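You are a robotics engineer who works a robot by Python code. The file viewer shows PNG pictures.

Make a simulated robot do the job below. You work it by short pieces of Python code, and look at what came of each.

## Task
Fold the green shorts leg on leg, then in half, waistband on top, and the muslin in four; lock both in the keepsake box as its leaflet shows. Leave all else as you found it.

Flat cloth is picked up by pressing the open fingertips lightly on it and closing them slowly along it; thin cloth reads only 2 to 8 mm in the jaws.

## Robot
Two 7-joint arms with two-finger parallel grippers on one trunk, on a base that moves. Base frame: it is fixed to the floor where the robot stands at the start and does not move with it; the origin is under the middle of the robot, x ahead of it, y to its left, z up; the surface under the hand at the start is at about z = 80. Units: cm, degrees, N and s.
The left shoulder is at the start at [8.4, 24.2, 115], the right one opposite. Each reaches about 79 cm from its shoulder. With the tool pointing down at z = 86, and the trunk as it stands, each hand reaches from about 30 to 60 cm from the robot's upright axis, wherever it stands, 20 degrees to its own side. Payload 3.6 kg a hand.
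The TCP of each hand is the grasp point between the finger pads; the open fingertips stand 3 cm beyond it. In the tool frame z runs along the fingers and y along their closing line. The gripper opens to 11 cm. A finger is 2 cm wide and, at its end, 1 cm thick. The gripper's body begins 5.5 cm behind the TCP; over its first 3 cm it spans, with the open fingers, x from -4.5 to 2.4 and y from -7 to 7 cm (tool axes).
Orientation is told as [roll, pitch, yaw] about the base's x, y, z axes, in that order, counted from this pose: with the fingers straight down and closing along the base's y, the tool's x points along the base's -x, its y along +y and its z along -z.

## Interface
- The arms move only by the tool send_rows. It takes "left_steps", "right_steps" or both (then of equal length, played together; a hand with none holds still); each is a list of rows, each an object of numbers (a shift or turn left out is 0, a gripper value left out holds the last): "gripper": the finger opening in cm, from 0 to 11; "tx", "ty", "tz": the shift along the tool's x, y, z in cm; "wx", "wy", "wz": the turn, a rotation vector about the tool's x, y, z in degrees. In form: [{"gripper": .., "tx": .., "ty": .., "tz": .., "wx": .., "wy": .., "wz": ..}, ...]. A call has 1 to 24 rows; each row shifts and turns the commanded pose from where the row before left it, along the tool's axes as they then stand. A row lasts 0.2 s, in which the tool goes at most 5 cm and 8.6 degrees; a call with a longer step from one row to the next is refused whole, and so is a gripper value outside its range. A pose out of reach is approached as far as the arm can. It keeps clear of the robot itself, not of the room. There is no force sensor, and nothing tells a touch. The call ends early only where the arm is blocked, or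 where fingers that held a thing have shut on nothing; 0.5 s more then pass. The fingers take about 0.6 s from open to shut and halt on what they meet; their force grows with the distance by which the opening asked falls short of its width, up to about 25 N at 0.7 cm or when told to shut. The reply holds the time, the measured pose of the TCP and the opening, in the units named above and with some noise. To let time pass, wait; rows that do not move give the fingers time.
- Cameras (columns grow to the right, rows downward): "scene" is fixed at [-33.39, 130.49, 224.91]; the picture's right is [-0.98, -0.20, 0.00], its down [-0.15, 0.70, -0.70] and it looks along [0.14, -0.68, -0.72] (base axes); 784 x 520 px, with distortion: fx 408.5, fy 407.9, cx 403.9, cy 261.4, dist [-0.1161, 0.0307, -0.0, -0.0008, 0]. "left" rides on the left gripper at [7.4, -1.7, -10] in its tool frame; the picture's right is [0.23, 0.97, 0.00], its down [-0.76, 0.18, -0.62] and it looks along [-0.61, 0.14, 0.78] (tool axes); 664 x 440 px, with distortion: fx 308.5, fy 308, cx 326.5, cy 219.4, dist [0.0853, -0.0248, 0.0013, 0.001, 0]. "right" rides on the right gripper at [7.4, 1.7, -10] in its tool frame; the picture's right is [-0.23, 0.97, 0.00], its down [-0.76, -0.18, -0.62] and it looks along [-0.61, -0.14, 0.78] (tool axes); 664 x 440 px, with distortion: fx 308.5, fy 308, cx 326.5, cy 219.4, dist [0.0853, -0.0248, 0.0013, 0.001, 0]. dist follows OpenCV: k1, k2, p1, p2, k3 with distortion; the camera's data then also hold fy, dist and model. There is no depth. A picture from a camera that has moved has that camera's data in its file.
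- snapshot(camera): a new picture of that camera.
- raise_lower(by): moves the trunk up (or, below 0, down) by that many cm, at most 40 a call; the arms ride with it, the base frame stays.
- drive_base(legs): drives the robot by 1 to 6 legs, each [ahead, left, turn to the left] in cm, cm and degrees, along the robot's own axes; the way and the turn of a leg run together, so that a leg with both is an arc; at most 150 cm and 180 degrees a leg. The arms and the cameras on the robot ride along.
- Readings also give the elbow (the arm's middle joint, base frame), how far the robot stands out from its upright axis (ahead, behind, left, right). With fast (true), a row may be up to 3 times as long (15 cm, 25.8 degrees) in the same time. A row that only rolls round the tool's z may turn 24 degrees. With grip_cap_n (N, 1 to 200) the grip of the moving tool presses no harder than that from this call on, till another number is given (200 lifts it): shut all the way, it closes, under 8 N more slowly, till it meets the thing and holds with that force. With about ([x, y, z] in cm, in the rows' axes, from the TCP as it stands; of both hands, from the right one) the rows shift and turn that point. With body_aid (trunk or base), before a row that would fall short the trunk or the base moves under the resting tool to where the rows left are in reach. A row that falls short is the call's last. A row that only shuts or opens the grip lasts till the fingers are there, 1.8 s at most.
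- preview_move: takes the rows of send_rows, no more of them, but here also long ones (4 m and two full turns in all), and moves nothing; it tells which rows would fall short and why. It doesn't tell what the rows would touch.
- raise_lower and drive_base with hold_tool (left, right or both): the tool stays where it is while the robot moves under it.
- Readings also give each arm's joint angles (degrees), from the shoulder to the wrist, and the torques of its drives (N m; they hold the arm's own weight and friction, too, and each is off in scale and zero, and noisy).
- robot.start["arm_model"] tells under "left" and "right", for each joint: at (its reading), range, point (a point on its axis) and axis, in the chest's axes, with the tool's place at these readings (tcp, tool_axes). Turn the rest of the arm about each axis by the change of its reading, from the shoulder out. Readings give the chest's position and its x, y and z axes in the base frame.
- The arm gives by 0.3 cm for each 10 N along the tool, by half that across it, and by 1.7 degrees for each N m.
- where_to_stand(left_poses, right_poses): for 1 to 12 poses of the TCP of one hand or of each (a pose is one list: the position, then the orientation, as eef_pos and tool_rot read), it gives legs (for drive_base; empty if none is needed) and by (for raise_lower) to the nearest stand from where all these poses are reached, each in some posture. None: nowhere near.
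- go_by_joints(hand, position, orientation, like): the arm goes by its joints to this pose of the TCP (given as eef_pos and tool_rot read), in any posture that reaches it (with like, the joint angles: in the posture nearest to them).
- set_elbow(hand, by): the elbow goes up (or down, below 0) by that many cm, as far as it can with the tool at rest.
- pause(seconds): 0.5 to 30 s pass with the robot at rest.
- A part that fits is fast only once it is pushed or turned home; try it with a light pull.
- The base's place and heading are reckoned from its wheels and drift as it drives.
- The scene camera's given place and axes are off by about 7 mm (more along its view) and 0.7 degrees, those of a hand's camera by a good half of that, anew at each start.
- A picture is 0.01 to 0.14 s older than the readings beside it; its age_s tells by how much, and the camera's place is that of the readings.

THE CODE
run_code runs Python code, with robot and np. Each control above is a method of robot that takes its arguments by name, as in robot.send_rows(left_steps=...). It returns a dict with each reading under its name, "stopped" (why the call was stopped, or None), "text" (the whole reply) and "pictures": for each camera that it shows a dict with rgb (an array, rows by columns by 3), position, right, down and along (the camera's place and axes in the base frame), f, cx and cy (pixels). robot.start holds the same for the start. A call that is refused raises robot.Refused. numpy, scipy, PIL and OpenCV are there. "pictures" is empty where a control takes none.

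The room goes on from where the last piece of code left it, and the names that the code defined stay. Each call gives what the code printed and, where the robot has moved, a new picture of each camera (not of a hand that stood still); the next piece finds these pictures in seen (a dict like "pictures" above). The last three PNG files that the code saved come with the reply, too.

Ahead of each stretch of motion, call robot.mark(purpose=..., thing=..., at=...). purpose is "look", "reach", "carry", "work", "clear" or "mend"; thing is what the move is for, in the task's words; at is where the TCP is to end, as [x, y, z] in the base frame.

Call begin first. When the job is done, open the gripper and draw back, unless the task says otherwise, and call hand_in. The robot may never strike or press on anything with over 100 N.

Request:
begin()

```text
The code runs in /workdir/runs/start0.
t: 0.0
left_eef_pos: [35.12, 40.61, 107.48]
left_tool_rot: [-0.3, 0.0, 0.0]
left_width: 11.0
left_joint angles: [68.6, 86.3, -33.0, 123.9, 161.8, -145.8, 97.7]
left_joint torques: [7.66, 5.78, 5.47, -1.53, -0.06, 0.1, -0.02]
left_elbow: [12.8, 55.2, 115.2]
right_eef_pos: [34.44, 3.41, 106.46]
right_tool_rot: [0.0, 0.4, 0.2]
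right_width: 11.0
right_joint angles: [129.2, 7.2, -96.2, 109.7, 145.2, -94.2, 126.3]
right_joint torques: [13.18, 2.36, 6.42, -3.07, 0.02, 0.13, -0.17]
right_elbow: [35.99, -25.19, 129.8]
trunk travel left (down, up): [-26.6, 49.7]
robot x, y, heading: [-0.34, -0.02, 0.1]
stands out: [43.0, 27.0, 62.0, 31.0]
chest position: [6.51, 0.04, 115.32]
chest axes: [[0.9837, 0.0, -0.1798], [0.0, 1.0, -0.0002], [0.1798, 0.0002, 0.9837]]
at 0 s; pictures: scene, right, left
```

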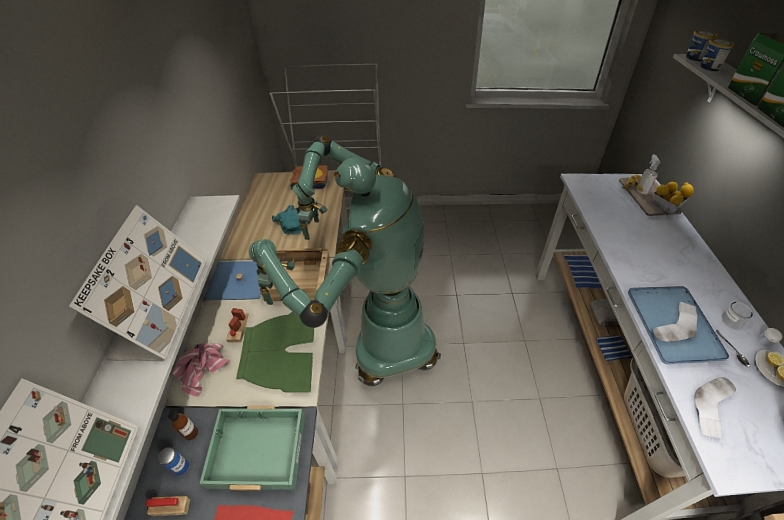

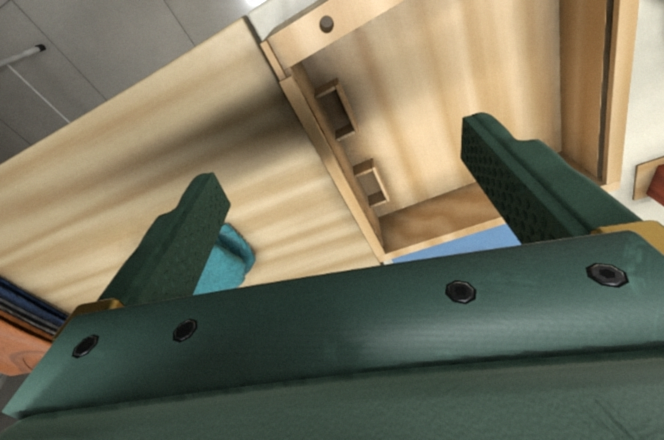

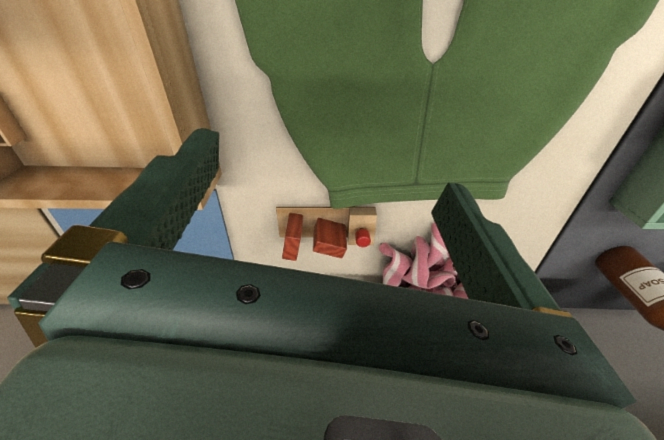

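```python
from PIL import Image
import cv2, os
print(robot.start.keys())
P=robot.start['pictures']
for k,v in P.items():
    print(k,{kk:(vv if kk!='rgb' else vv.shape) for kk,vv in v.items()})
def save(img,name,box=None,s=1):
    im=Image.fromarray(np.asarray(img).astype(np.uint8))
    if box: im=im.crop(box)
    if s!=1: im=im.resize((int(im.width*s),int(im.height*s)),Image.LANCZOS)
    im.save(name)
save(P['scene']['rgb'],'a.png',(60,195,220,370),6)
save(P['scene']['rgb'],'b.png',(160,160,360,420),4)
print(robot.start['arm_model'])
print(os.listdir('.'))
```

```text
dict_keys(['stopped', 'text', 't', 'left_eef_pos', 'left_tool_rot', 'left_width', 'left_joint angles', 'left_joint torques', 'left_elbow', 'right_eef_pos', 'right_tool_rot', 'right_width', 'right_joint angles', 'right_joint torques', 'right_elbow', 'trunk travel left (down, up)', 'robot x, y, heading', 'stands out', 'chest position', 'chest axes', 'pictures', 'arm_model'])
scene {'position': array([-33.39, 130.49, 224.91]), 'right': array([-0.9791, -0.2035,  0.    ]), 'down': array([-0.1458,  0.7012, -0.6979]), 'along': array([ 0.1421, -0.6833, -0.7162]), 'f': 408.5, 'cx': 403.9, 'cy': 261.4, 'fy': 407.9, 'dist': array([-0.1161,  0.0307, -0.    , -0.0008,  0.    ]), 'model': 'radial', 'age_s': 0.04, 'rgb': (520, 784, 3)}
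right {'position': array([ 27.11,   5.08, 116.63]), 'right': array([ 2.252e-01,  9.743e-01, -7.000e-04]), 'down': array([ 0.7658, -0.1765,  0.6185]), 'along': array([ 0.6025, -0.1398, -0.7858]), 'f': 308.5, 'cx': 326.5, 'cy': 219.4, 'fy': 308.0, 'dist': array([ 0.0853, -0.0248,  0.0013,  0.001 ,  0.    ]), 'model': 'radial', 'age_s': 0.028, 'rgb': (440, 664, 3)}
left {'position': array([ 27.82,  38.98, 117.45]), 'right': array([-0.2262,  0.974 , -0.0055]), 'down': array([0.7618, 0.1804, 0.6222]), 'along': array([ 0.6072,  0.1365, -0.7828]), 'f': 308.5, 'cx': 326.5, 'cy': 219.4, 'fy': 308.0, 'dist': array([ 0.0853, -0.0248,  0.0013,  0.001 ,  0.    ]), 'model': 'radial', 'age_s': 0.013, 'rgb': (440, 664, 3)}
{'left': {'at': [68.58, 86.31, -33.01, 123.91, 161.78, -145.83, 97.66], 'range': [[-66.0, 170.0], [-23.0, 147.0], [-147.0, 147.0], [2.0, 144.0], [-164.0, 164.0], [-164.0, 164.0], [-172.0, 172.0]], 'point': [[1.94, 17.34, 0.02], [1.94, 24.15, 0.02], [2.5, 33.49, -0.19], [6.18, 55.18, 1.0], [13.55, 52.14, 6.46], [26.09, 40.66, 16.18], [27.08, 40.63, 10.77]], 'axis': [[0.0, -1.0, -0.0002], [0.3648, -0.0002, 0.9311], [-0.0599, -0.9979, 0.0233], [0.5804, -0.0538, -0.8126], [-0.6406, 0.5859, -0.4963], [-0.9339, 0.1184, 0.3374], [-0.1796, 0.0051, 0.9837]], 'slides': [False, False, False, False, False, False, False], 'tcp': [29.5, 40.57, -2.51], 'tool_axes': [[-0.9838, 0.0004, -0.1796], [0.0013, 1.0, -0.005], [0.1796, -0.0051, -0.9837]]}, 'right': {'at': [129.18, 7.24, -96.24, 109.7, 145.23, -94.16, 126.26], 'range': [[-66.0, 170.0], [-23.0, 147.0], [-147.0, 147.0], [2.0, 144.0], [-164.0, 164.0], [-164.0, 164.0], [-172.0, 172.0]], 'point': [[1.94, -17.39, 0.02], [1.94, -24.2, 0.01], [9.14, -25.38, 5.88], [26.41, -25.25, 19.56], [27.73, -15.68, 19.29], [25.71, 3.33, 15.06], [26.67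, 3.34, 9.65]], 'axis': [[0.0, -1.0, -0.0002], [0.6321, 0.0002, -0.7749], [0.7687, -0.1261, 0.6271], [-0.6178, 0.1077, 0.7789], [-0.103, 0.971, -0.2159], [0.7729, 0.5146, -0.3713], [0.1733, 0.001, -0.9849]], 'slides': [False, False, False, False, False, False, False], 'tcp': [29.01, 3.35, -3.65], 'tool_axes': [[-0.9849, -0.0028, -0.1733], [-0.0029, 1.0, 0.0005], [0.1733, 0.001, -0.9849]]}}
['now.json', '.link', '.new', 'a.png', '.mark', '.shown', 'printed.txt', 'pics', 'b.png']
at 0 s; pictures: a.png, b.png
```

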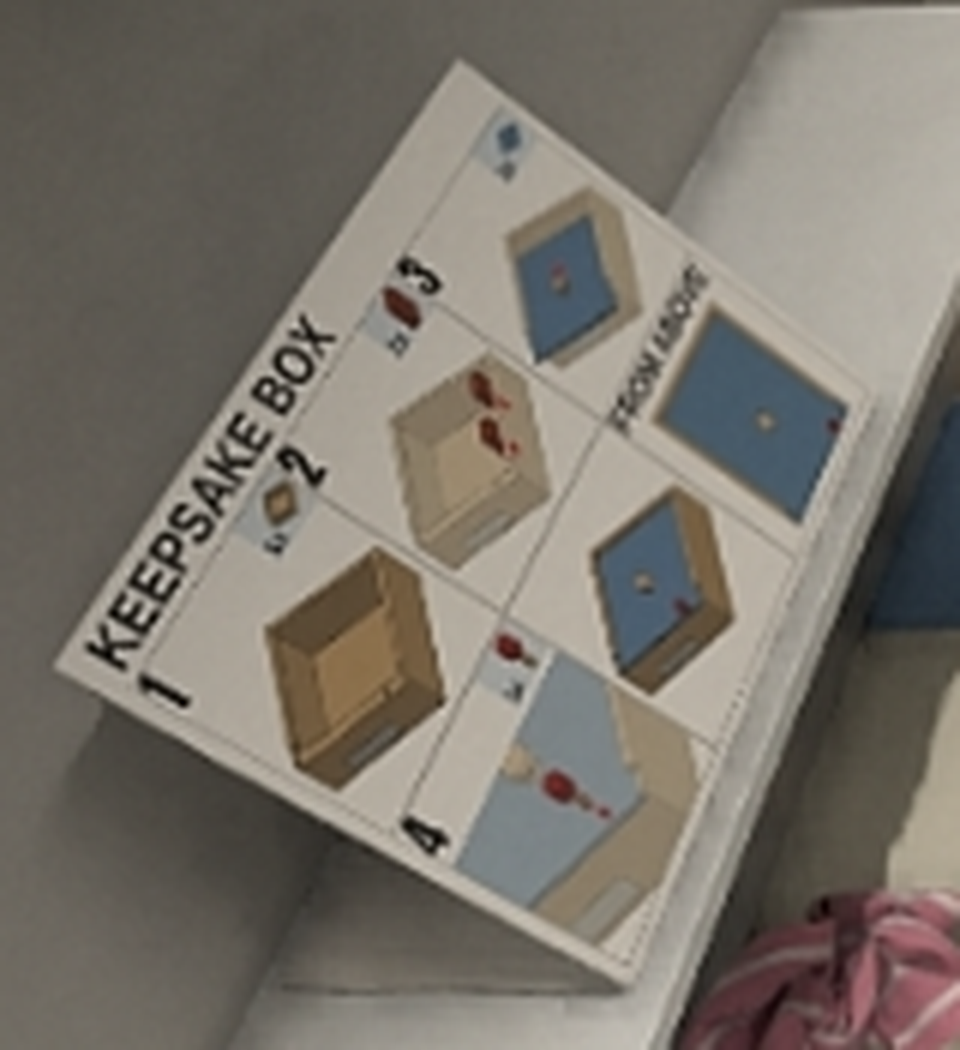

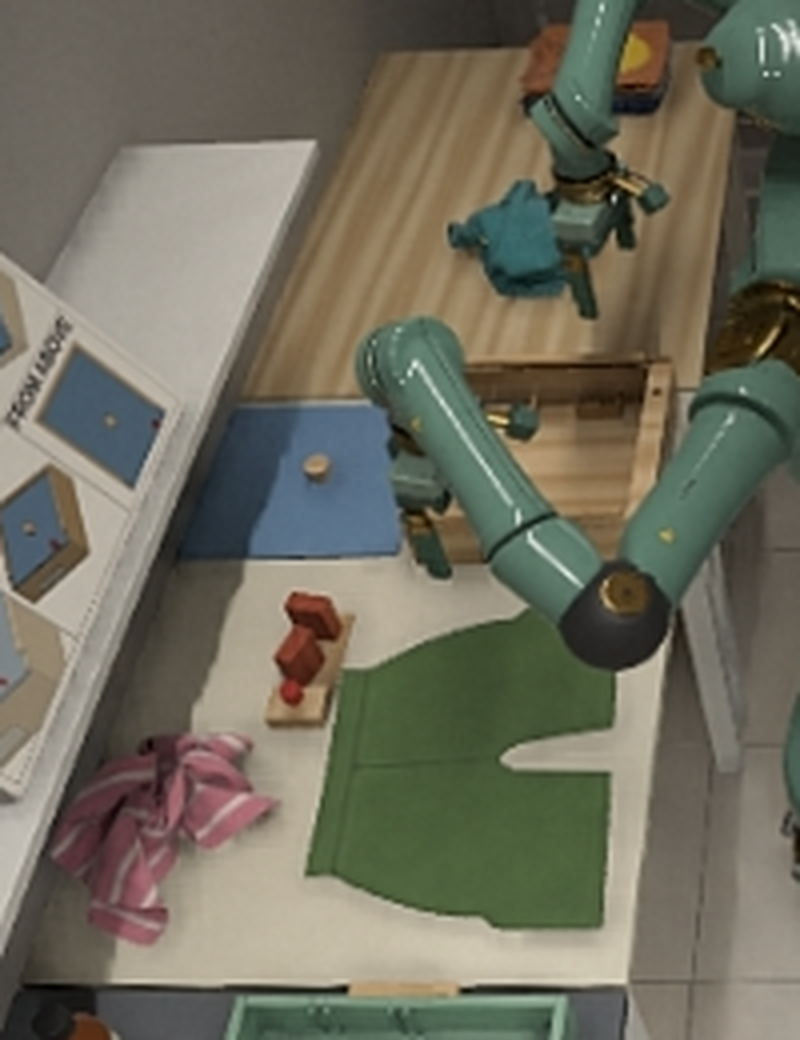

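```python
def snapavg(cam,n=8):
    ims=[];p=None
    for i in range(n):
        r=robot.snapshot(camera=cam); p=r['pictures'][cam]; ims.append(p['rgb'].astype(np.float32))
    p=dict(p); p['rgb']=np.mean(ims,0); return p
S0=snapavg('scene',12)
src=np.float32([[60+54/6,195+665/6],[60+460/6,195+58/6],[60+875/6,195+398/6],[60+630/6,195+980/6]])
dst=np.float32([[0,0],[1400,0],[1400,1000],[0,1000]])
H=cv2.getPerspectiveTransform(src-0.5,dst)
w=cv2.warpPerspective(S0['rgb'],H,(1400,1000),flags=cv2.INTER_LANCZOS4)
save(np.clip(w*1.3,0,255),'a.png')
save(np.clip(S0['rgb']*1.2,0,255),'b.png',(0,360,360,520),4)
save(np.clip(S0['rgb']*1.1,0,255),'c.png',(530,140,784,520),3)
```

```text
at 0 s; pictures: a.png, b.png, c.png
```

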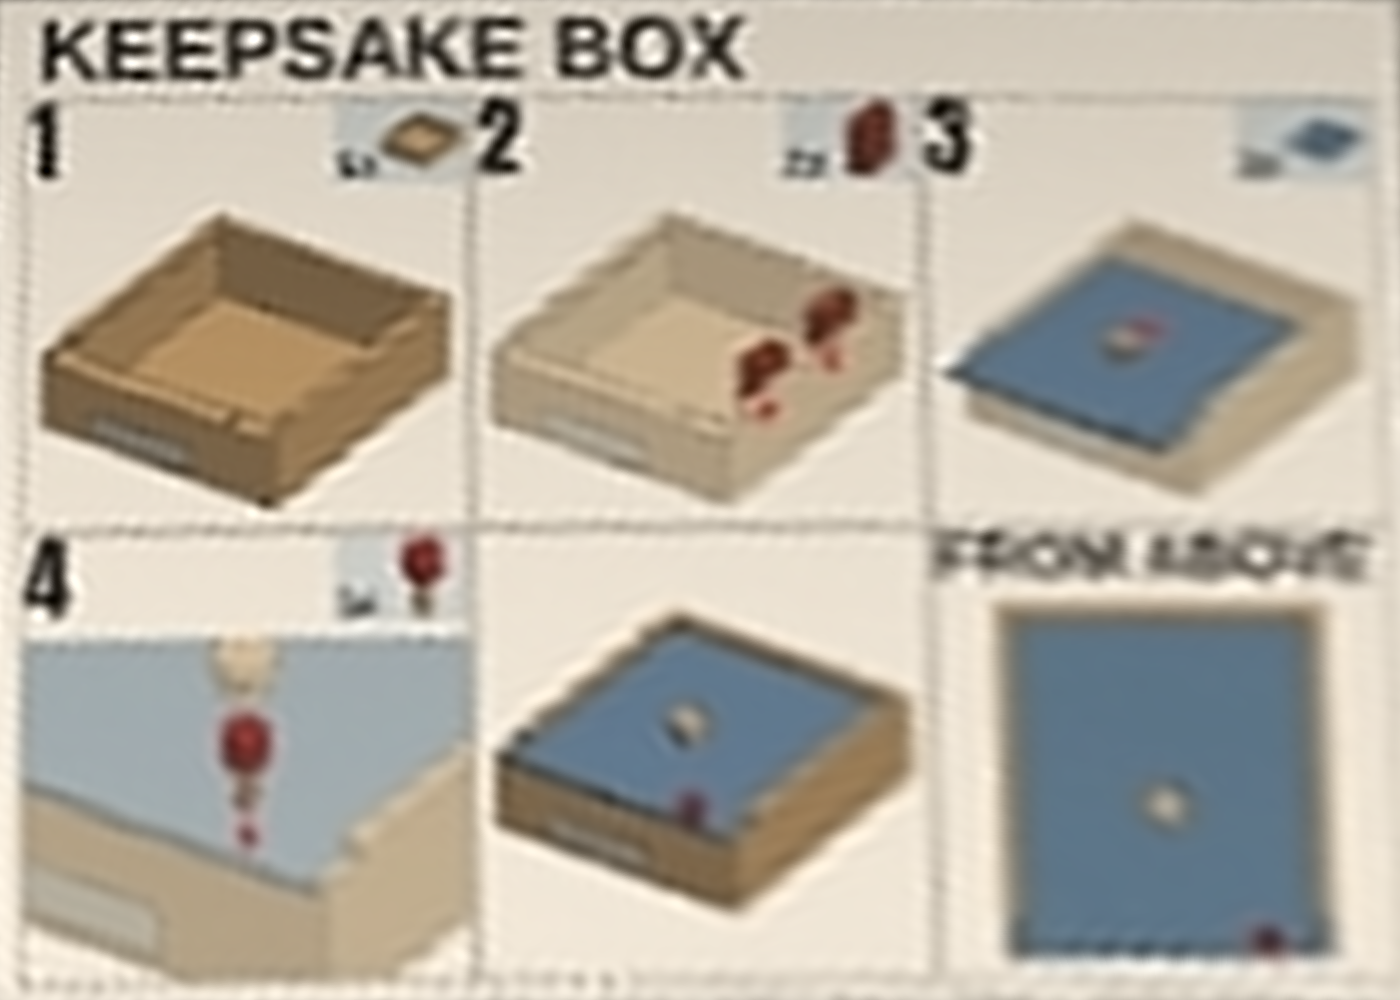

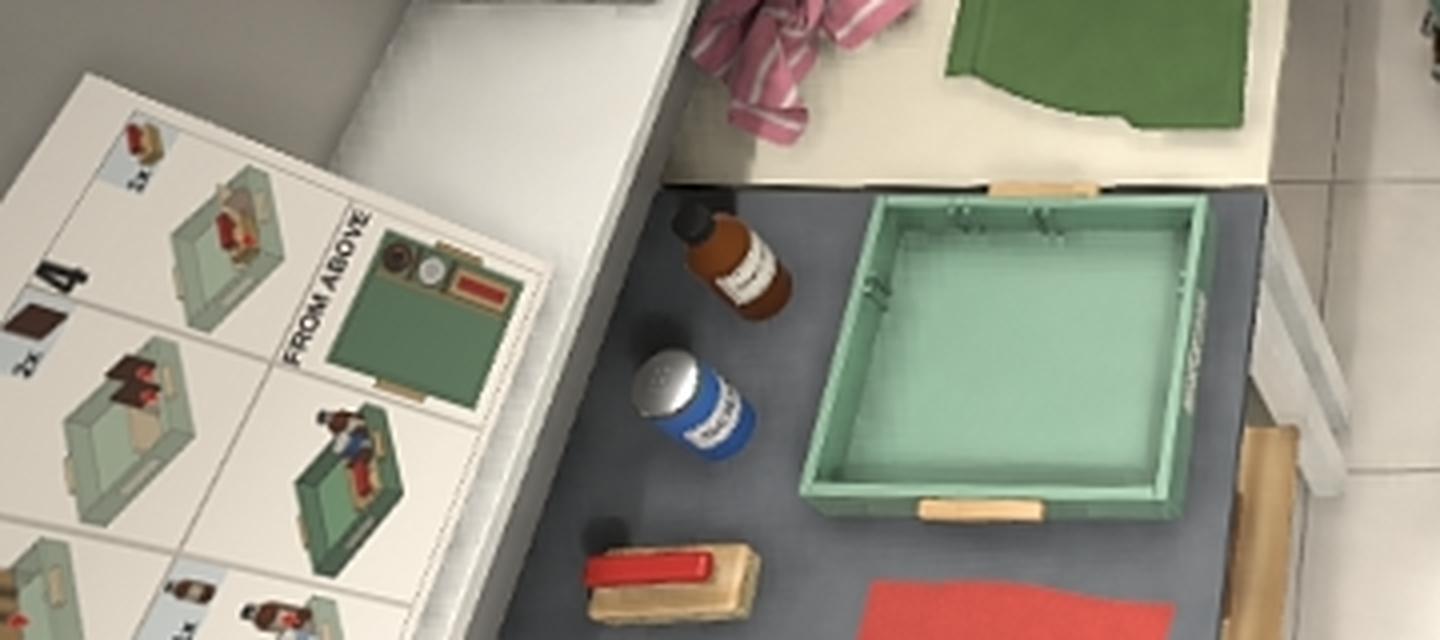

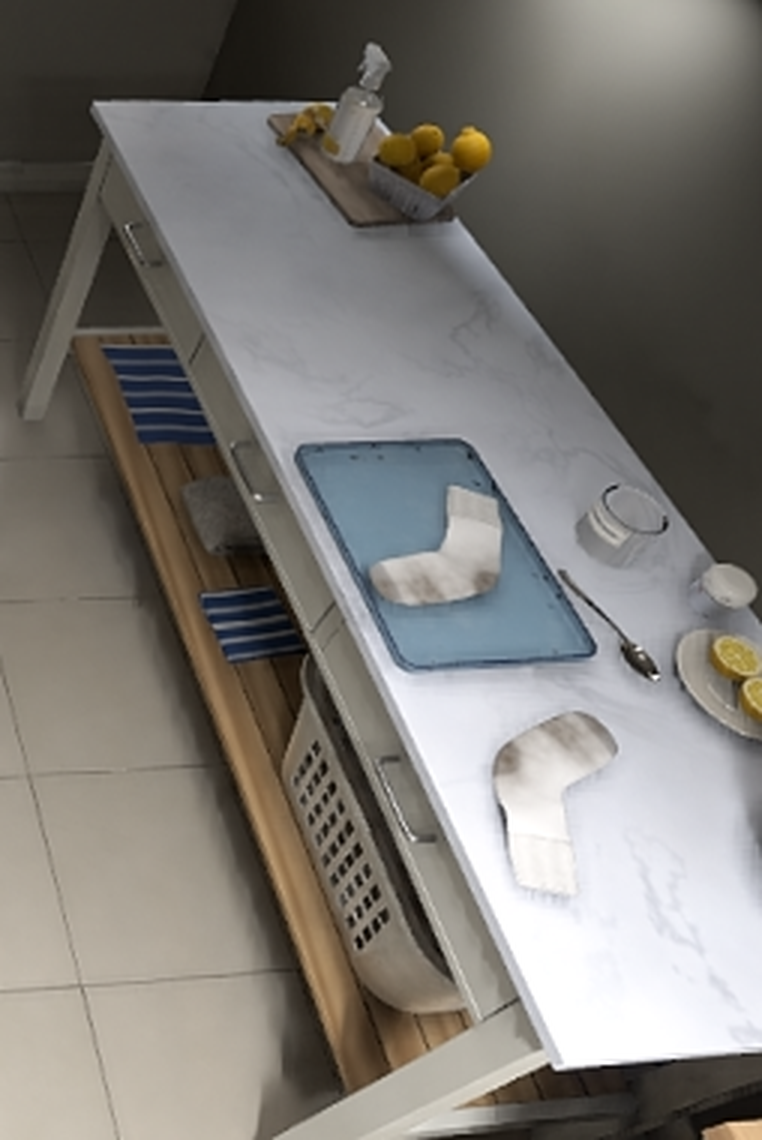

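```python
def proj(p,X):
    X=np.asarray(X,float); d=X-p['position']
    z=d@p['along']; x=(d@p['right'])/z; y=(d@p['down'])/z
    k1,k2,p1,p2,k3=p['dist']; r2=x*x+y*y
    g=1+k1*r2+k2*r2*r2+k3*r2**3
    xd=x*g+2*p1*x*y+p2*(r2+2*x*x); yd=y*g+p1*(r2+2*y*y)+2*p2*x*y
    u=p['f']*xd+p['cx']; v=p['fy']*yd+p['cy']
    bad=(z<=0)|(r2>2.6)
    return np.stack([np.where(bad,-999,u),np.where(bad,-999,v)],-1)
def ray(p,u,v):
    K=np.array([[p['f'],0,p['cx']],[0,p['fy'],p['cy']],[0,0,1.]])
    q=cv2.undistortPointsIter(np.array([[[u,v]]],float),K,np.array(p['dist'],float),None,None,(3,100,1e-9))[0,0]
    d=q[0]*p['right']+q[1]*p['down']+p['along']; return d/np.linalg.norm(d)
def hit(p,u,v,z):
    d=ray(p,u,v); t=(z-p['position'][2])/d[2]; return p['position']+t*d
def tri(obs):
    A=np.zeros((3,3));b=np.zeros(3)
    for p,u,v in obs:
        d=ray(p,u,v);M=np.eye(3)-np.outer(d,d);A+=M;b+=M@p['position']
    X=np.linalg.solve(A,b)
    return X,[np.round(proj(p,X)-[u,v],1) for p,u,v in obs]
def ortho(p,z,x0,x1,y0,y1,s=10,grid=5,gain=1.0):
    # picture up = +x, picture left = +y
    W=int((y1-y0)*s);Hh=int((x1-x0)*s)
    jj,ii=np.meshgrid(np.arange(W),np.arange(Hh))
    X=np.stack([x1-ii/s,y1-jj/s,np.full(ii.shape,z,float)],-1)
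    uv=proj(p,X).astype(np.float32)
    im=cv2.remap(np.asarray(p['rgb'],np.float32),uv[...,0],uv[...,1],cv2.INTER_CUBIC)
    im=np.clip(im*gain,0,255).astype(np.uint8).copy()
    if grid:
        ov=im.copy()
        for x in np.arange(np.ceil(x0/grid)*grid,x1,grid):
            i=int(round((x1-x)*s)); cv2.line(ov,(0,i),(W,i),(255,255,0),1)
        for y in np.arange(np.ceil(y0/grid)*grid,y1,grid):
            j=int(round((y1-y)*s)); cv2.line(ov,(j,0),(j,Hh),(255,255,0),1)
        im=cv2.addWeighted(ov,0.3,im,0.7,0)
        for x in np.arange(np.ceil(x0/grid)*grid,x1,grid):
            i=int(round((x1-x)*s)); cv2.putText(im,'%g'%x,(2,i-2),0,0.45,(255,0,255),1)
        for y in np.arange(np.ceil(y0/grid)*grid,y1,grid):
            j=int(round((y1-y)*s)); cv2.putText(im,'%g'%y,(j+2,12),0,0.45,(255,0,255),1)
    return im
L0=snapavg('left',6);R0=snapavg('right',6)
save(ortho(S0,80,10,100,-70,130,7,10,1.2),'a.png')
save(ortho(L0,80,10,100,-10,90,12),'b.png')
save(ortho(R0,80,10,90,-50,50,12),'c.png')
```

```text
at 0 s; pictures: a.png, b.png, c.png
```

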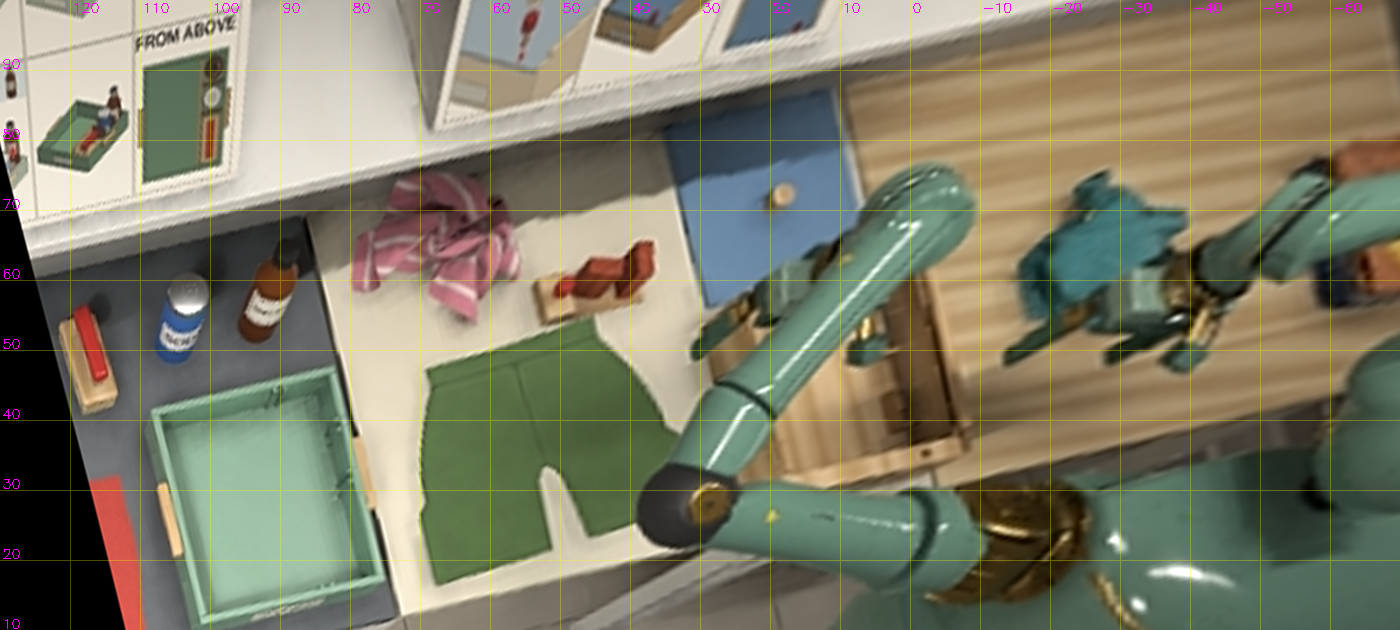

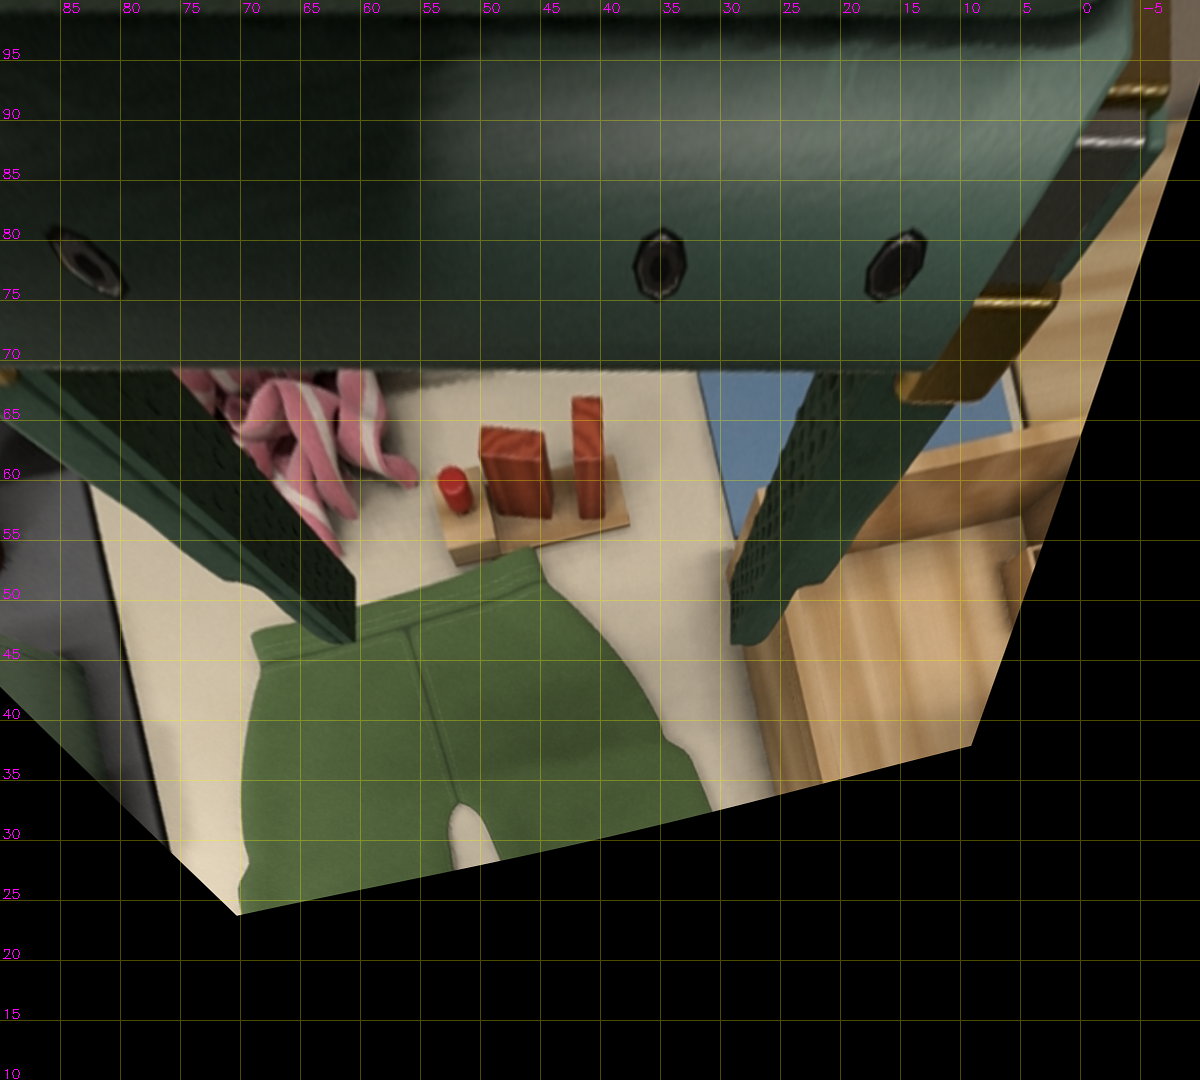

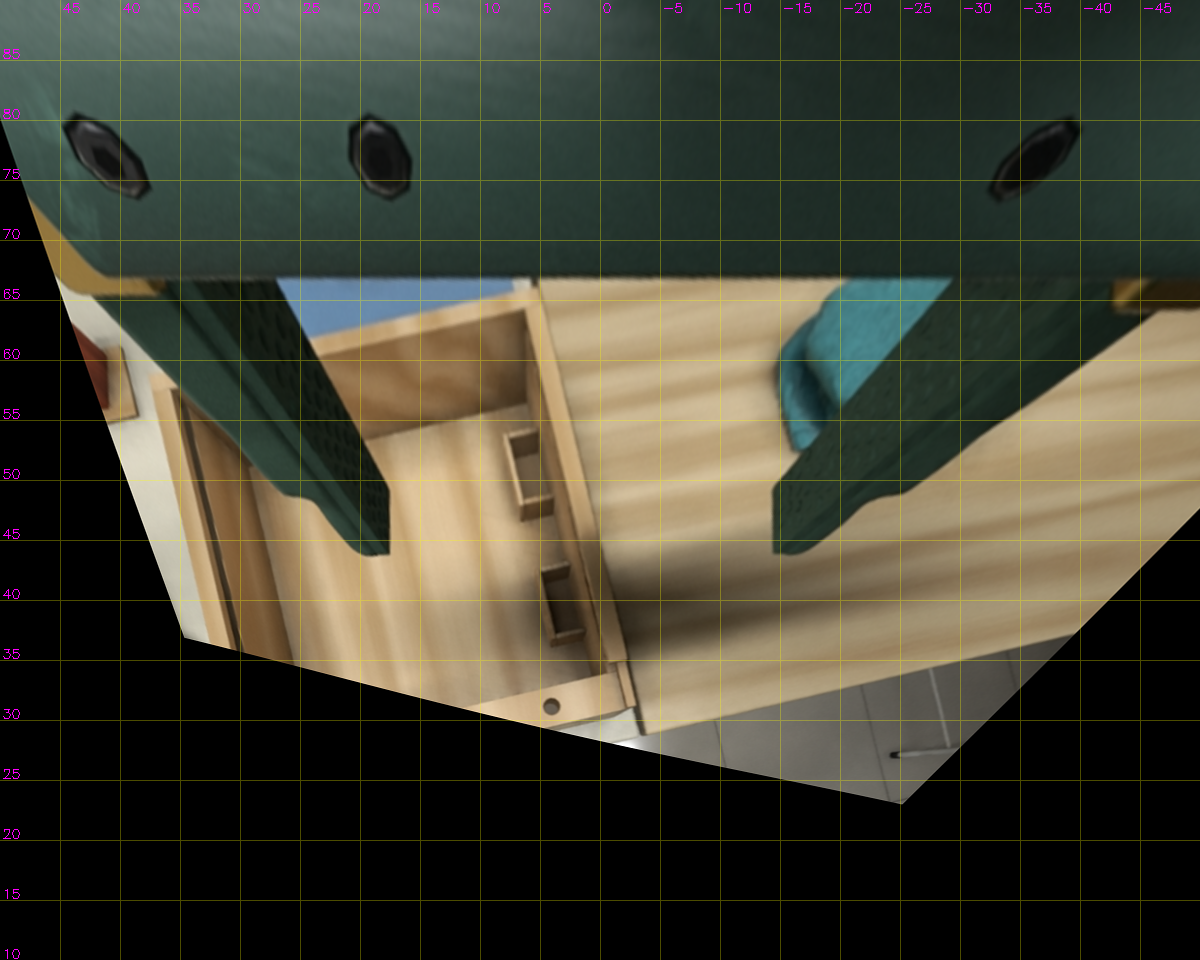

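```python
TH=np.radians(12.0)
def setT(deg):
    global TH,RT
    TH=np.radians(deg); RT=np.array([[np.cos(TH),-np.sin(TH),0],[np.sin(TH),np.cos(TH),0],[0,0,1]])
setT(12)
def B(p): return np.asarray(p,float)@RT.T   # table -> base
def T(p): return np.asarray(p,float)@RT     # base -> table
def camT(p):
    q=dict(p)
    for k in ('position','right','down','along'): q[k]=T(p[k])
    return q
s=camT(S0)
for n,(u,v) in dict(shelf_back_r=(190,196.5),shelf_front_r=(239,195),wood_back_r=(255,173),wood_front_r=(345,171),cream_fl=(317,406),cream_bl=(166,406),cream_fr=(329,257),shelf_front2=(130,490)).items():
    print(n,np.round(hit(s,u,v,80),1))
print(s['position'])
save(ortho(s,80,20,110,-80,110,7,10,1.2),'a.png')
save(R0['rgb'],'b.png',(220,0,664,290),3)
save(L0['rgb'],'c.png',(230,170,560,320),4)
```

```text
shelf_back_r [124.  -62.6  80. ]
shelf_front_r [ 93.1 -63.1  80. ]
wood_back_r [ 89.4 -86.7  80. ]
wood_front_r [ 31.1 -87.5  80. ]
cream_fl [26.6 68.7 80. ]
cream_bl [85.1 70.3 80. ]
cream_fr [31.5 -9.9 80. ]
shelf_front2 [ 86.7 100.8  80. ]
[ -5.52995185 134.58065178 224.91      ]
at 0 s; pictures: a.png, b.png, c.png
```

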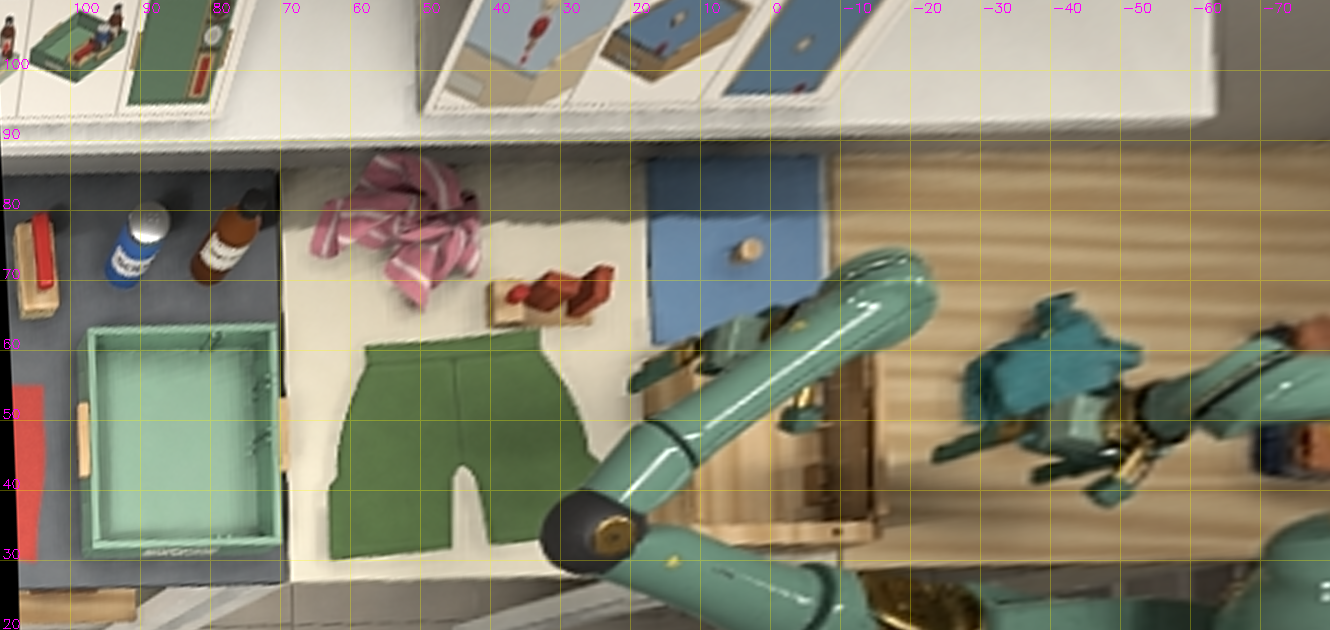

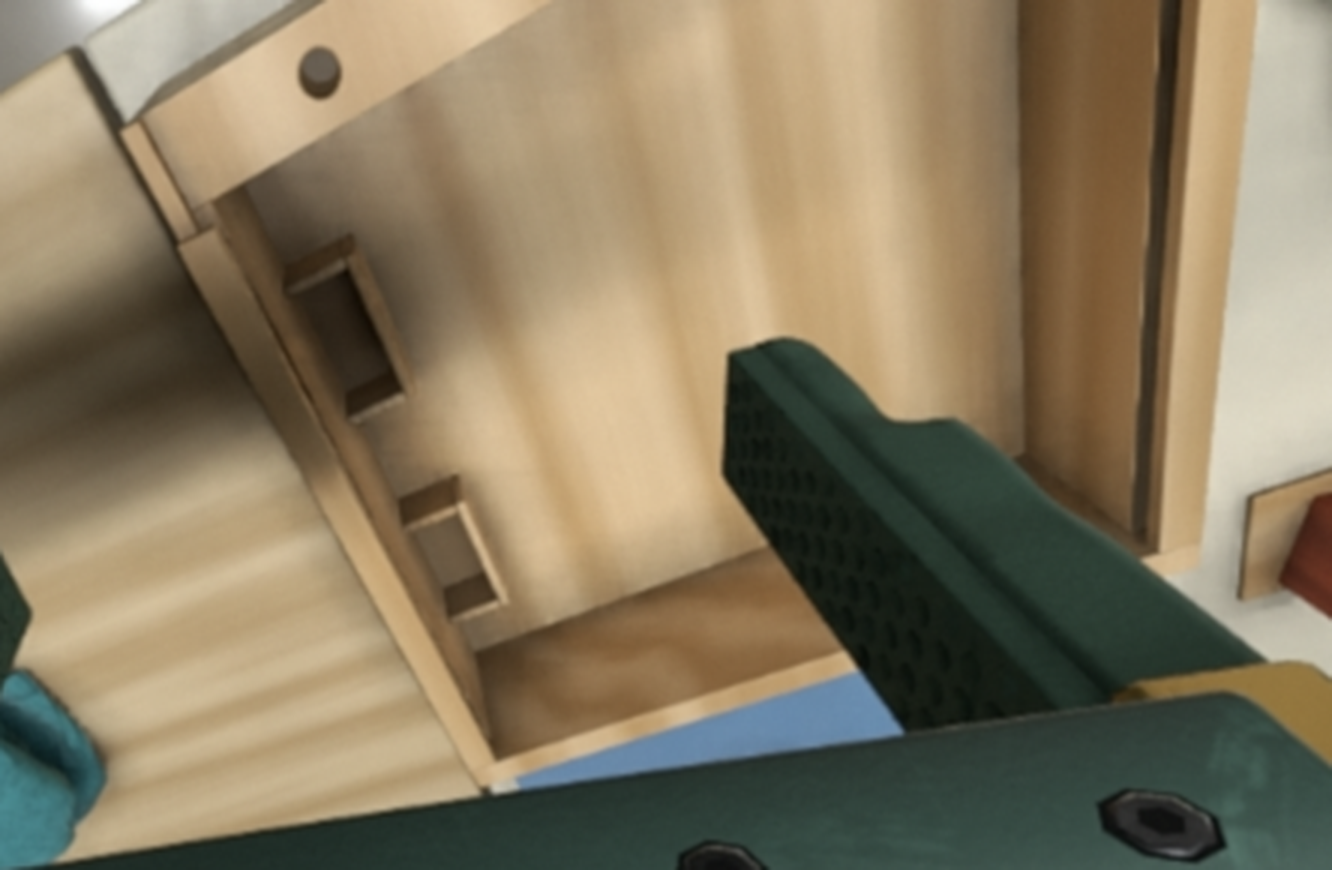

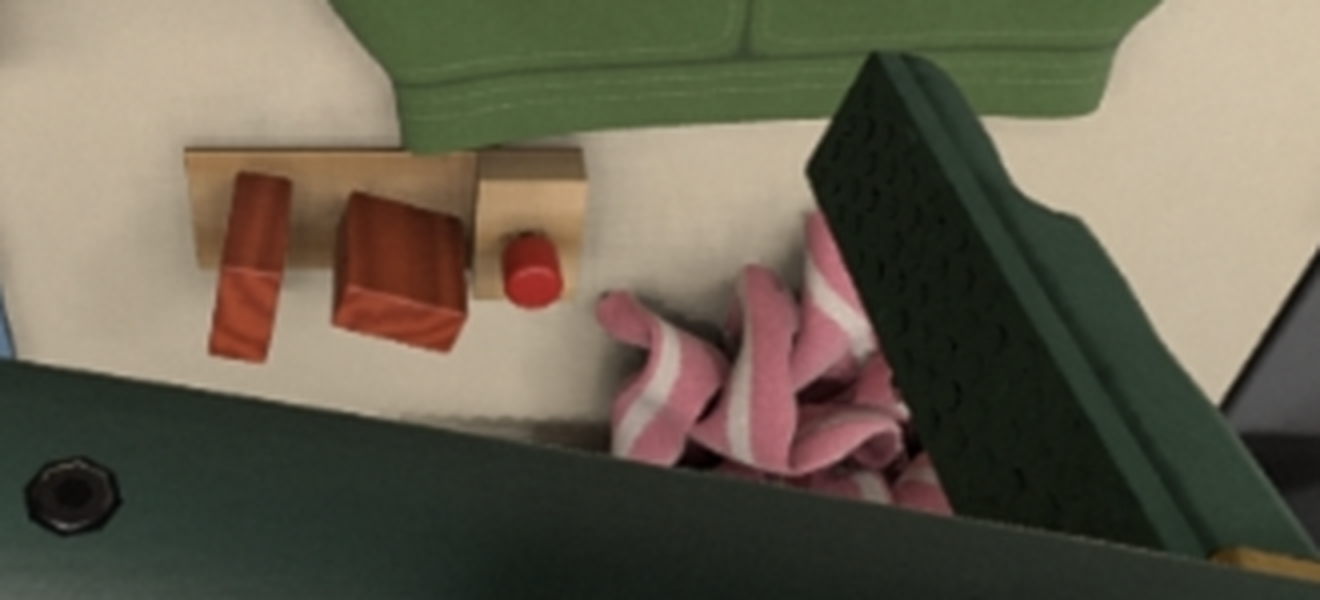

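```python
from scipy.spatial.transform import Rotation as Rot, Slerp
from scipy.optimize import least_squares
setT(13)
RD=np.diag([-1.,1.,-1.])
def rpy2R(r): return Rot.from_euler('xyz',r,degrees=True).as_matrix()@RD
def R2rpy(R): return Rot.from_matrix(R@RD).as_euler('xyz',degrees=True)
def ori(yaw=0,tilt=0,tdir=0):
    """tool orientation in TABLE frame: yaw about the vertical, then fingers leaned by tilt toward heading tdir"""
    ax=np.array([np.sin(np.radians(tdir)),-np.cos(np.radians(tdir)),0])
    return Rot.from_rotvec(ax*np.radians(tilt)).as_matrix()@Rot.from_euler('z',yaw,degrees=True).as_matrix()@RD
ST=dict(robot.start)
def upd(r):
    for k,v in r.items():
        if k!='pictures': ST[k]=v
    return r
def cur(h): return T(ST[h+'_eef_pos']), RT.T@rpy2R(ST[h+'_tool_rot'])
def P6(p,R): return [float(x) for x in list(B(p))+list(R2rpy(RT@R))]
AM=robot.start['arm_model']
def fk(h,q):
    m=AM[h];R=np.eye(3);t=np.zeros(3);pts=[]
    for i in range(7):
        a=np.array(m['axis'][i]);a=a/np.linalg.norm(a);p=np.array(m['point'][i])
        pts.append(R@p+t)
        Ri=Rot.from_rotvec(a*np.radians(q[i]-m['at'][i])).as_matrix()
        t=R@(p-Ri@p)+t;R=R@Ri
    return R@np.array(m['tcp'])+t,R@np.array(m['tool_axes']).T,np.array(pts)
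def chest(): return T(ST['chest position']),RT.T@np.array(ST['chest axes']).T
for h in('left','right'):
    c,C=chest();p,R,pts=fk(h,ST[h+'_joint angles']);print(h,np.round(c+C@p,2),np.round(cur(h)[0],2));print(np.round(pts@C.T+c,1))
    print(np.linalg.norm(pts[3]-pts[1]),np.linalg.norm(pts[5]-pts[3]),np.linalg.norm(p-pts[5]))
l=camT(L0);s=camT(S0);r_=camT(R0)
lp=[P6([59,55,83],ori()),P6([60,35,85],ori())]
rp=[P6([33,60,83],ori()),P6([34,24,85],ori())]
print(robot.where_to_stand(left_poses=lp,right_poses=rp))
print(robot.where_to_stand(left_poses=rp,right_poses=lp))
print(robot.where_to_stand(left_poses=[P6([75,50,83],ori())]))
save(ortho(l,80,25,80,10,75,18,5),'a.png')
save(ortho(r_,88.5,25,65,-15,25,25,5),'b.png')
```

```text
left [ 43.31  31.66 107.55] [ 43.36  31.67 107.48]
[[ 12.1  15.  115. ]
 [ 13.6  21.7 115. ]
 [ 16.3  30.7 114.7]
 [ 24.9  50.9 115.2]
 [ 32.2  46.1 119.2]
 [ 43.3  31.8 126.6]
 [ 43.3  31.7 121.1]]
31.333670501124715 28.942544923123233 18.99874469497524
right [ 34.27  -4.41 106.53] [ 34.32  -4.42 106.46]
[[  4.3 -18.8 115. ]
 [  2.8 -25.4 115. ]
 [ 10.4 -28.4 119.5]
 [ 29.4 -32.6 129.8]
 [ 32.8 -23.6 129.3]
 [ 34.4  -4.4 125.5]
 [ 34.3  -4.4 120. ]]
31.33824961115506 28.940566700012987 18.998802592861477
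{'stopped': None, 'text': 'legs: [[-15.0, 67.5, 0.0], [0.0, 0.0, -30.0]]\nby: -10.0', 'legs': [[-15.0, 67.5, 0.0], [0.0, 0.0, -30.0]], 'by': -10.0, 'pictures': {}}
{'stopped': None, 'text': 'legs: None\nby: None', 'legs': None, 'by': None, 'pictures': {}}
{'stopped': None, 'text': 'legs: [[7.5, 22.5, 0.0], [0.0, 0.0, -15.0]]\nby: 0.0', 'legs': [[7.5, 22.5, 0.0], [0.0, 0.0, -15.0]], 'by': 0.0, 'pictures': {}}
at 0 s; pictures: scene, a.png, b.png
```

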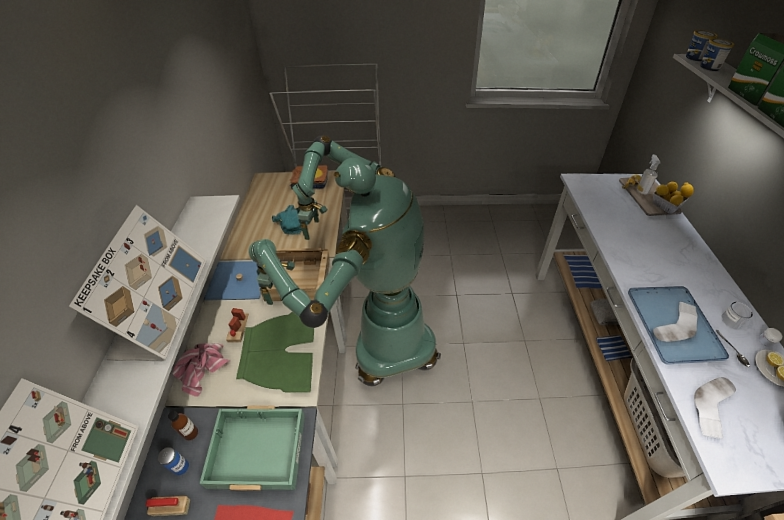

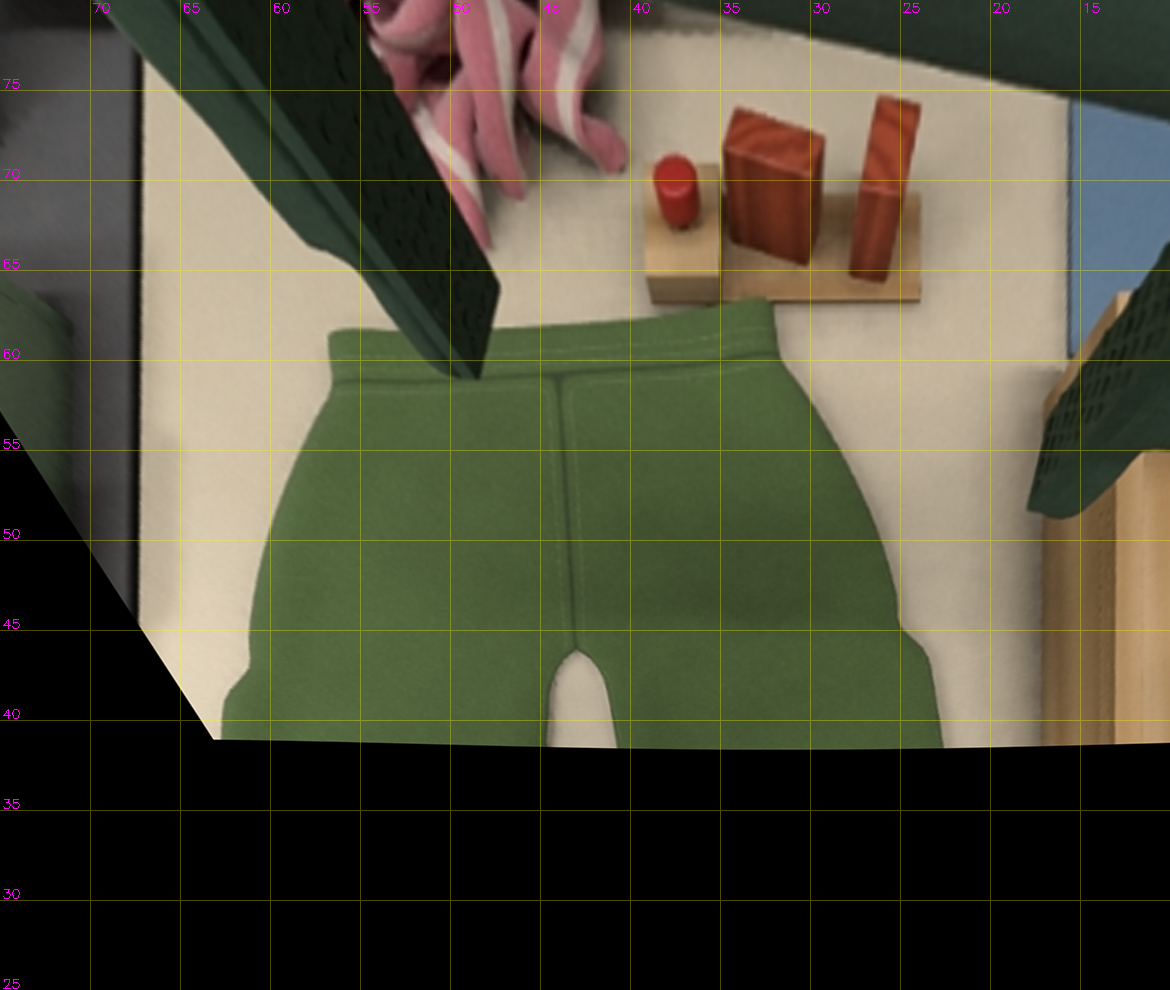

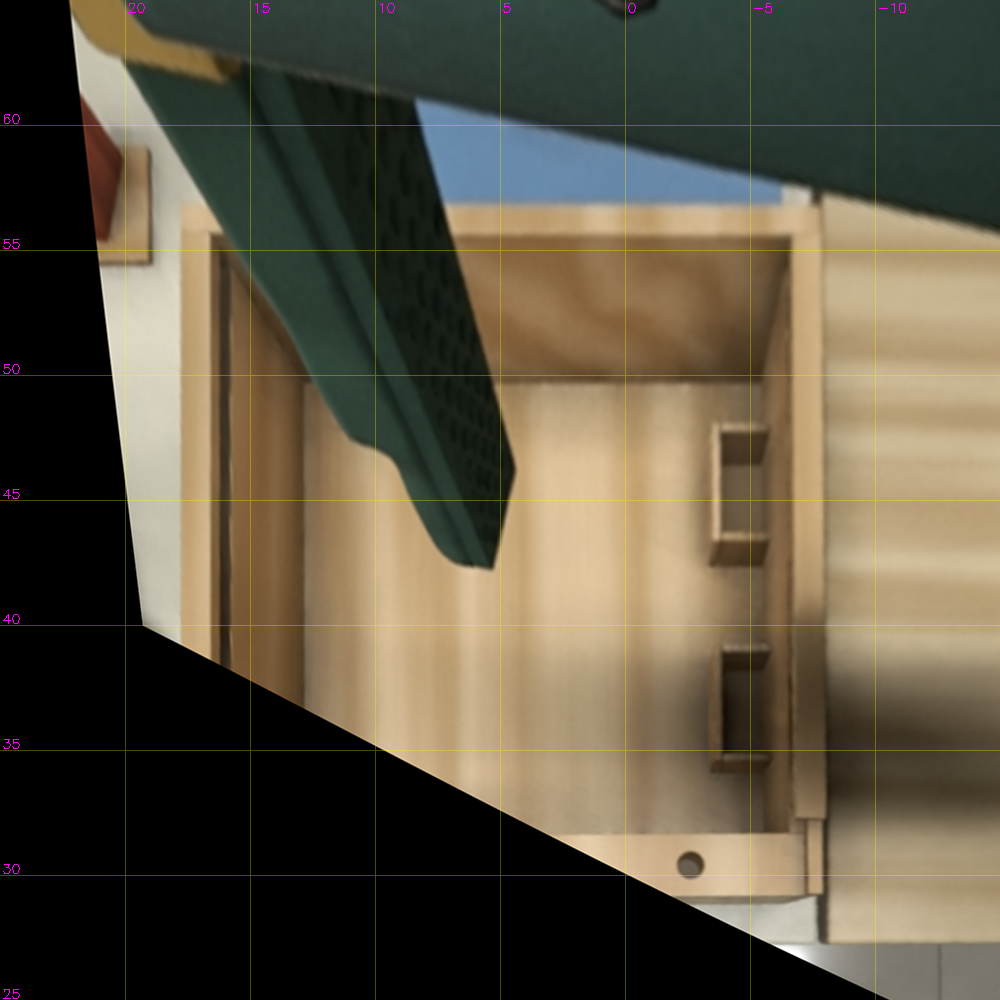

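```python
# heights from both hand cameras
for n,o in dict(holder_fr=[(l,230+186/4-.4,170+150/4-.4),(r_,220+1250/3-.3,498/3-.3)],holder_br=[(l,230+199/4-.4,170+268/4-.4),(r_,220+1240/3-.3,599/3-.3)]).items():
    print(n,*[np.round(a,2) for a in tri(o)])
def ik(h,p,R,q0,c=None,C=None,w=0.02):
    if c is None:c,C=chest()
    lo,hi=np.array(AM[h]['range']).T
    def f(q):
        pp,RR,_=fk(h,q)
        return np.r_[c+C@pp-p,30*Rot.from_matrix((C@RR)@R.T).as_rotvec(),w*0.1*(q-q0)]
    s_=least_squares(f,np.clip(q0,lo+2.1,hi-2.1),bounds=(lo+2,hi-2))
    e=f(s_.x);return s_.x,np.linalg.norm(e[:6]),fk(h,s_.x)[2]@C.T+c
def chest_at(u,v,hd,pitch,z=None):
    C=Rot.from_euler('yz',[pitch,hd],degrees=True).as_matrix()
    c=np.array([u,v,79.7])+C@[0,0,36.2]
    if z: c[2]=z
    return c,C
for (u0,v0,hd,pit,z) in [(0,43,0,10.4,None),(-2,45,-10,10.4,None),(-2,45,-10,10.4,107),(-3,43,0,20,108)]:
    c,C=chest_at(u0,v0,hd,pit,z);print('stand',u0,v0,hd,pit,z)
    ql=np.array(ST['left_joint angles']);qr=np.array(ST['right_joint angles'])
    for pl,pr in [([57,52,100],[35,50,100]),([59,55,83],[33,60,83]),([59.5,44,92],[33.5,42,98]),([60,35,85],[34,24,85])]:
        ql,e1,a=ik('left',np.array(pl),ori(),ql,c,C);qr,e2,b=ik('right',np.array(pr),ori(),qr,c,C)
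        print(' L',np.round(ql),round(e1,2),np.round(a[3]),' R',np.round(qr),round(e2,2),np.round(b[3]))
```

```text
holder_fr [62.06 24.33 81.18] [[ 0.4 -2.2]
 [ 0.4  2.7]]
holder_br [67.55 24.31 81.37] [[ 0.4 -2.3]
 [ 0.7  2.8]]
stand 0 43 0 10.4 None
 L [  86.   14.  -58.   76.  128. -149.  114.] 0.0 [ 39.  72. 109.]  R [ 121.   -1. -101.  105.  134.  -89.  127.] 0.0 [ 38.  22. 126.]
 L [  70.   14.  -59.   66.   94. -118.   81.] 0.0 [ 36.  72. 101.]  R [  93.  -21. -109.   80.  111.  -87.  128.] 0.0 [ 36.  33. 111.]
 L [  83.   -2.  -61.   54.  102. -127.   93.] 0.0 [ 38.  63. 107.]  R [ 117.   14. -100.  122.  128.  -91.  133.] 0.0 [ 38.  14. 123.]
 L [ 88. -21. -89.  21. 110. -96.  72.] 1.46 [ 36.  53. 109.]  R [  99.   49. -115.  135.   96.  -87.  114.] 0.0 [ 31.  -3. 113.]
stand -2 45 -10 10.4 None
 L [  85.   26.  -57.   82.  132. -149.  119.] 0.0 [ 41.  73. 109.]  R [119.  -8. -99.  95. 136. -93. 117.] 0.0 [ 32.  22. 124.]
 L [  67.   25.  -55.   73.   96. -120.   87.] 0.0 [ 37.  74. 100.]  R [  71.  -21.  -90.   77.   98. -112.  124.] 1.87 [ 29.  29. 101.]
 L [  81.   10.  -59.   62.  106. -129.  100.] 0.0 [ 40.  65. 106.]  R [  98.    7.  -85.  112.  130. -118.  134.] 0.0 [ 33.  13. 114.]
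 L [  85.  -14.  -67.   20.   92. -102.   74.] 0.01 [ 37.  52. 108.]  R [  76.   41.  -85.  123.  104. -110.  106.] 0.0 [ 22.  -2. 105.]
stand -2 45 -10 10.4 107
 L [  99.   26.  -64.   77.  147. -152.  124.] 0.0 [ 41.  73. 107.]  R [ 128.   -7.  -93.   91.  149. -101.  117.] 0.0 [ 30.  22. 121.]
 L [  74.   27.  -55.   78.  111. -134.   99.] 0.0 [39. 75. 96.]  R [  89.  -21.  -90.   82.  114. -110.  129.] 2.09 [ 32.  29. 101.]
 L [  91.   11.  -61.   62.  121. -140.  109.] 0.0 [ 42.  65. 103.]  R [ 112.    7.  -82.  108.  144. -117.  132.] 0.0 [ 32.  13. 114.]
 L [  91.   -9.  -66.   33.  103. -117.   88.] 0.0 [ 39.  55. 103.]  R [  89.   42.  -83.  127.  122. -116.  113.] 0.0 [ 23.  -3. 102.]
stand -3 43 0 20 108
 L [ 108.   17.  -65.   80.  146. -151.  124.] 0.0 [ 42.  74. 108.]  R [139.   0. -93. 106. 147. -96. 131.] 0.0 [ 39.  21. 122.]
 L [  83.   18.  -56.   80.  111. -137.  101.] 0.0 [39. 75. 95.]  R [ 115.  -21. -103.   89.  121.  -90.  135.] 0.0 [ 39.  33. 109.]
 L [  99.    2.  -62.   65.  122. -141.  111.] 0.0 [ 42.  66. 103.]  R [135.  14. -92. 124. 143. -97. 136.] 0.0 [ 39.  14. 121.]
 L [  97.  -16.  -67.   39.  102. -119.   91.] 0.0 [ 40.  56. 102.]  R [  96.   53.  -84.  142.  120. -115.  127.] 1.31 [ 32.  -4. 102.]
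at 0 s; pictures: none, as the robot has not moved
```

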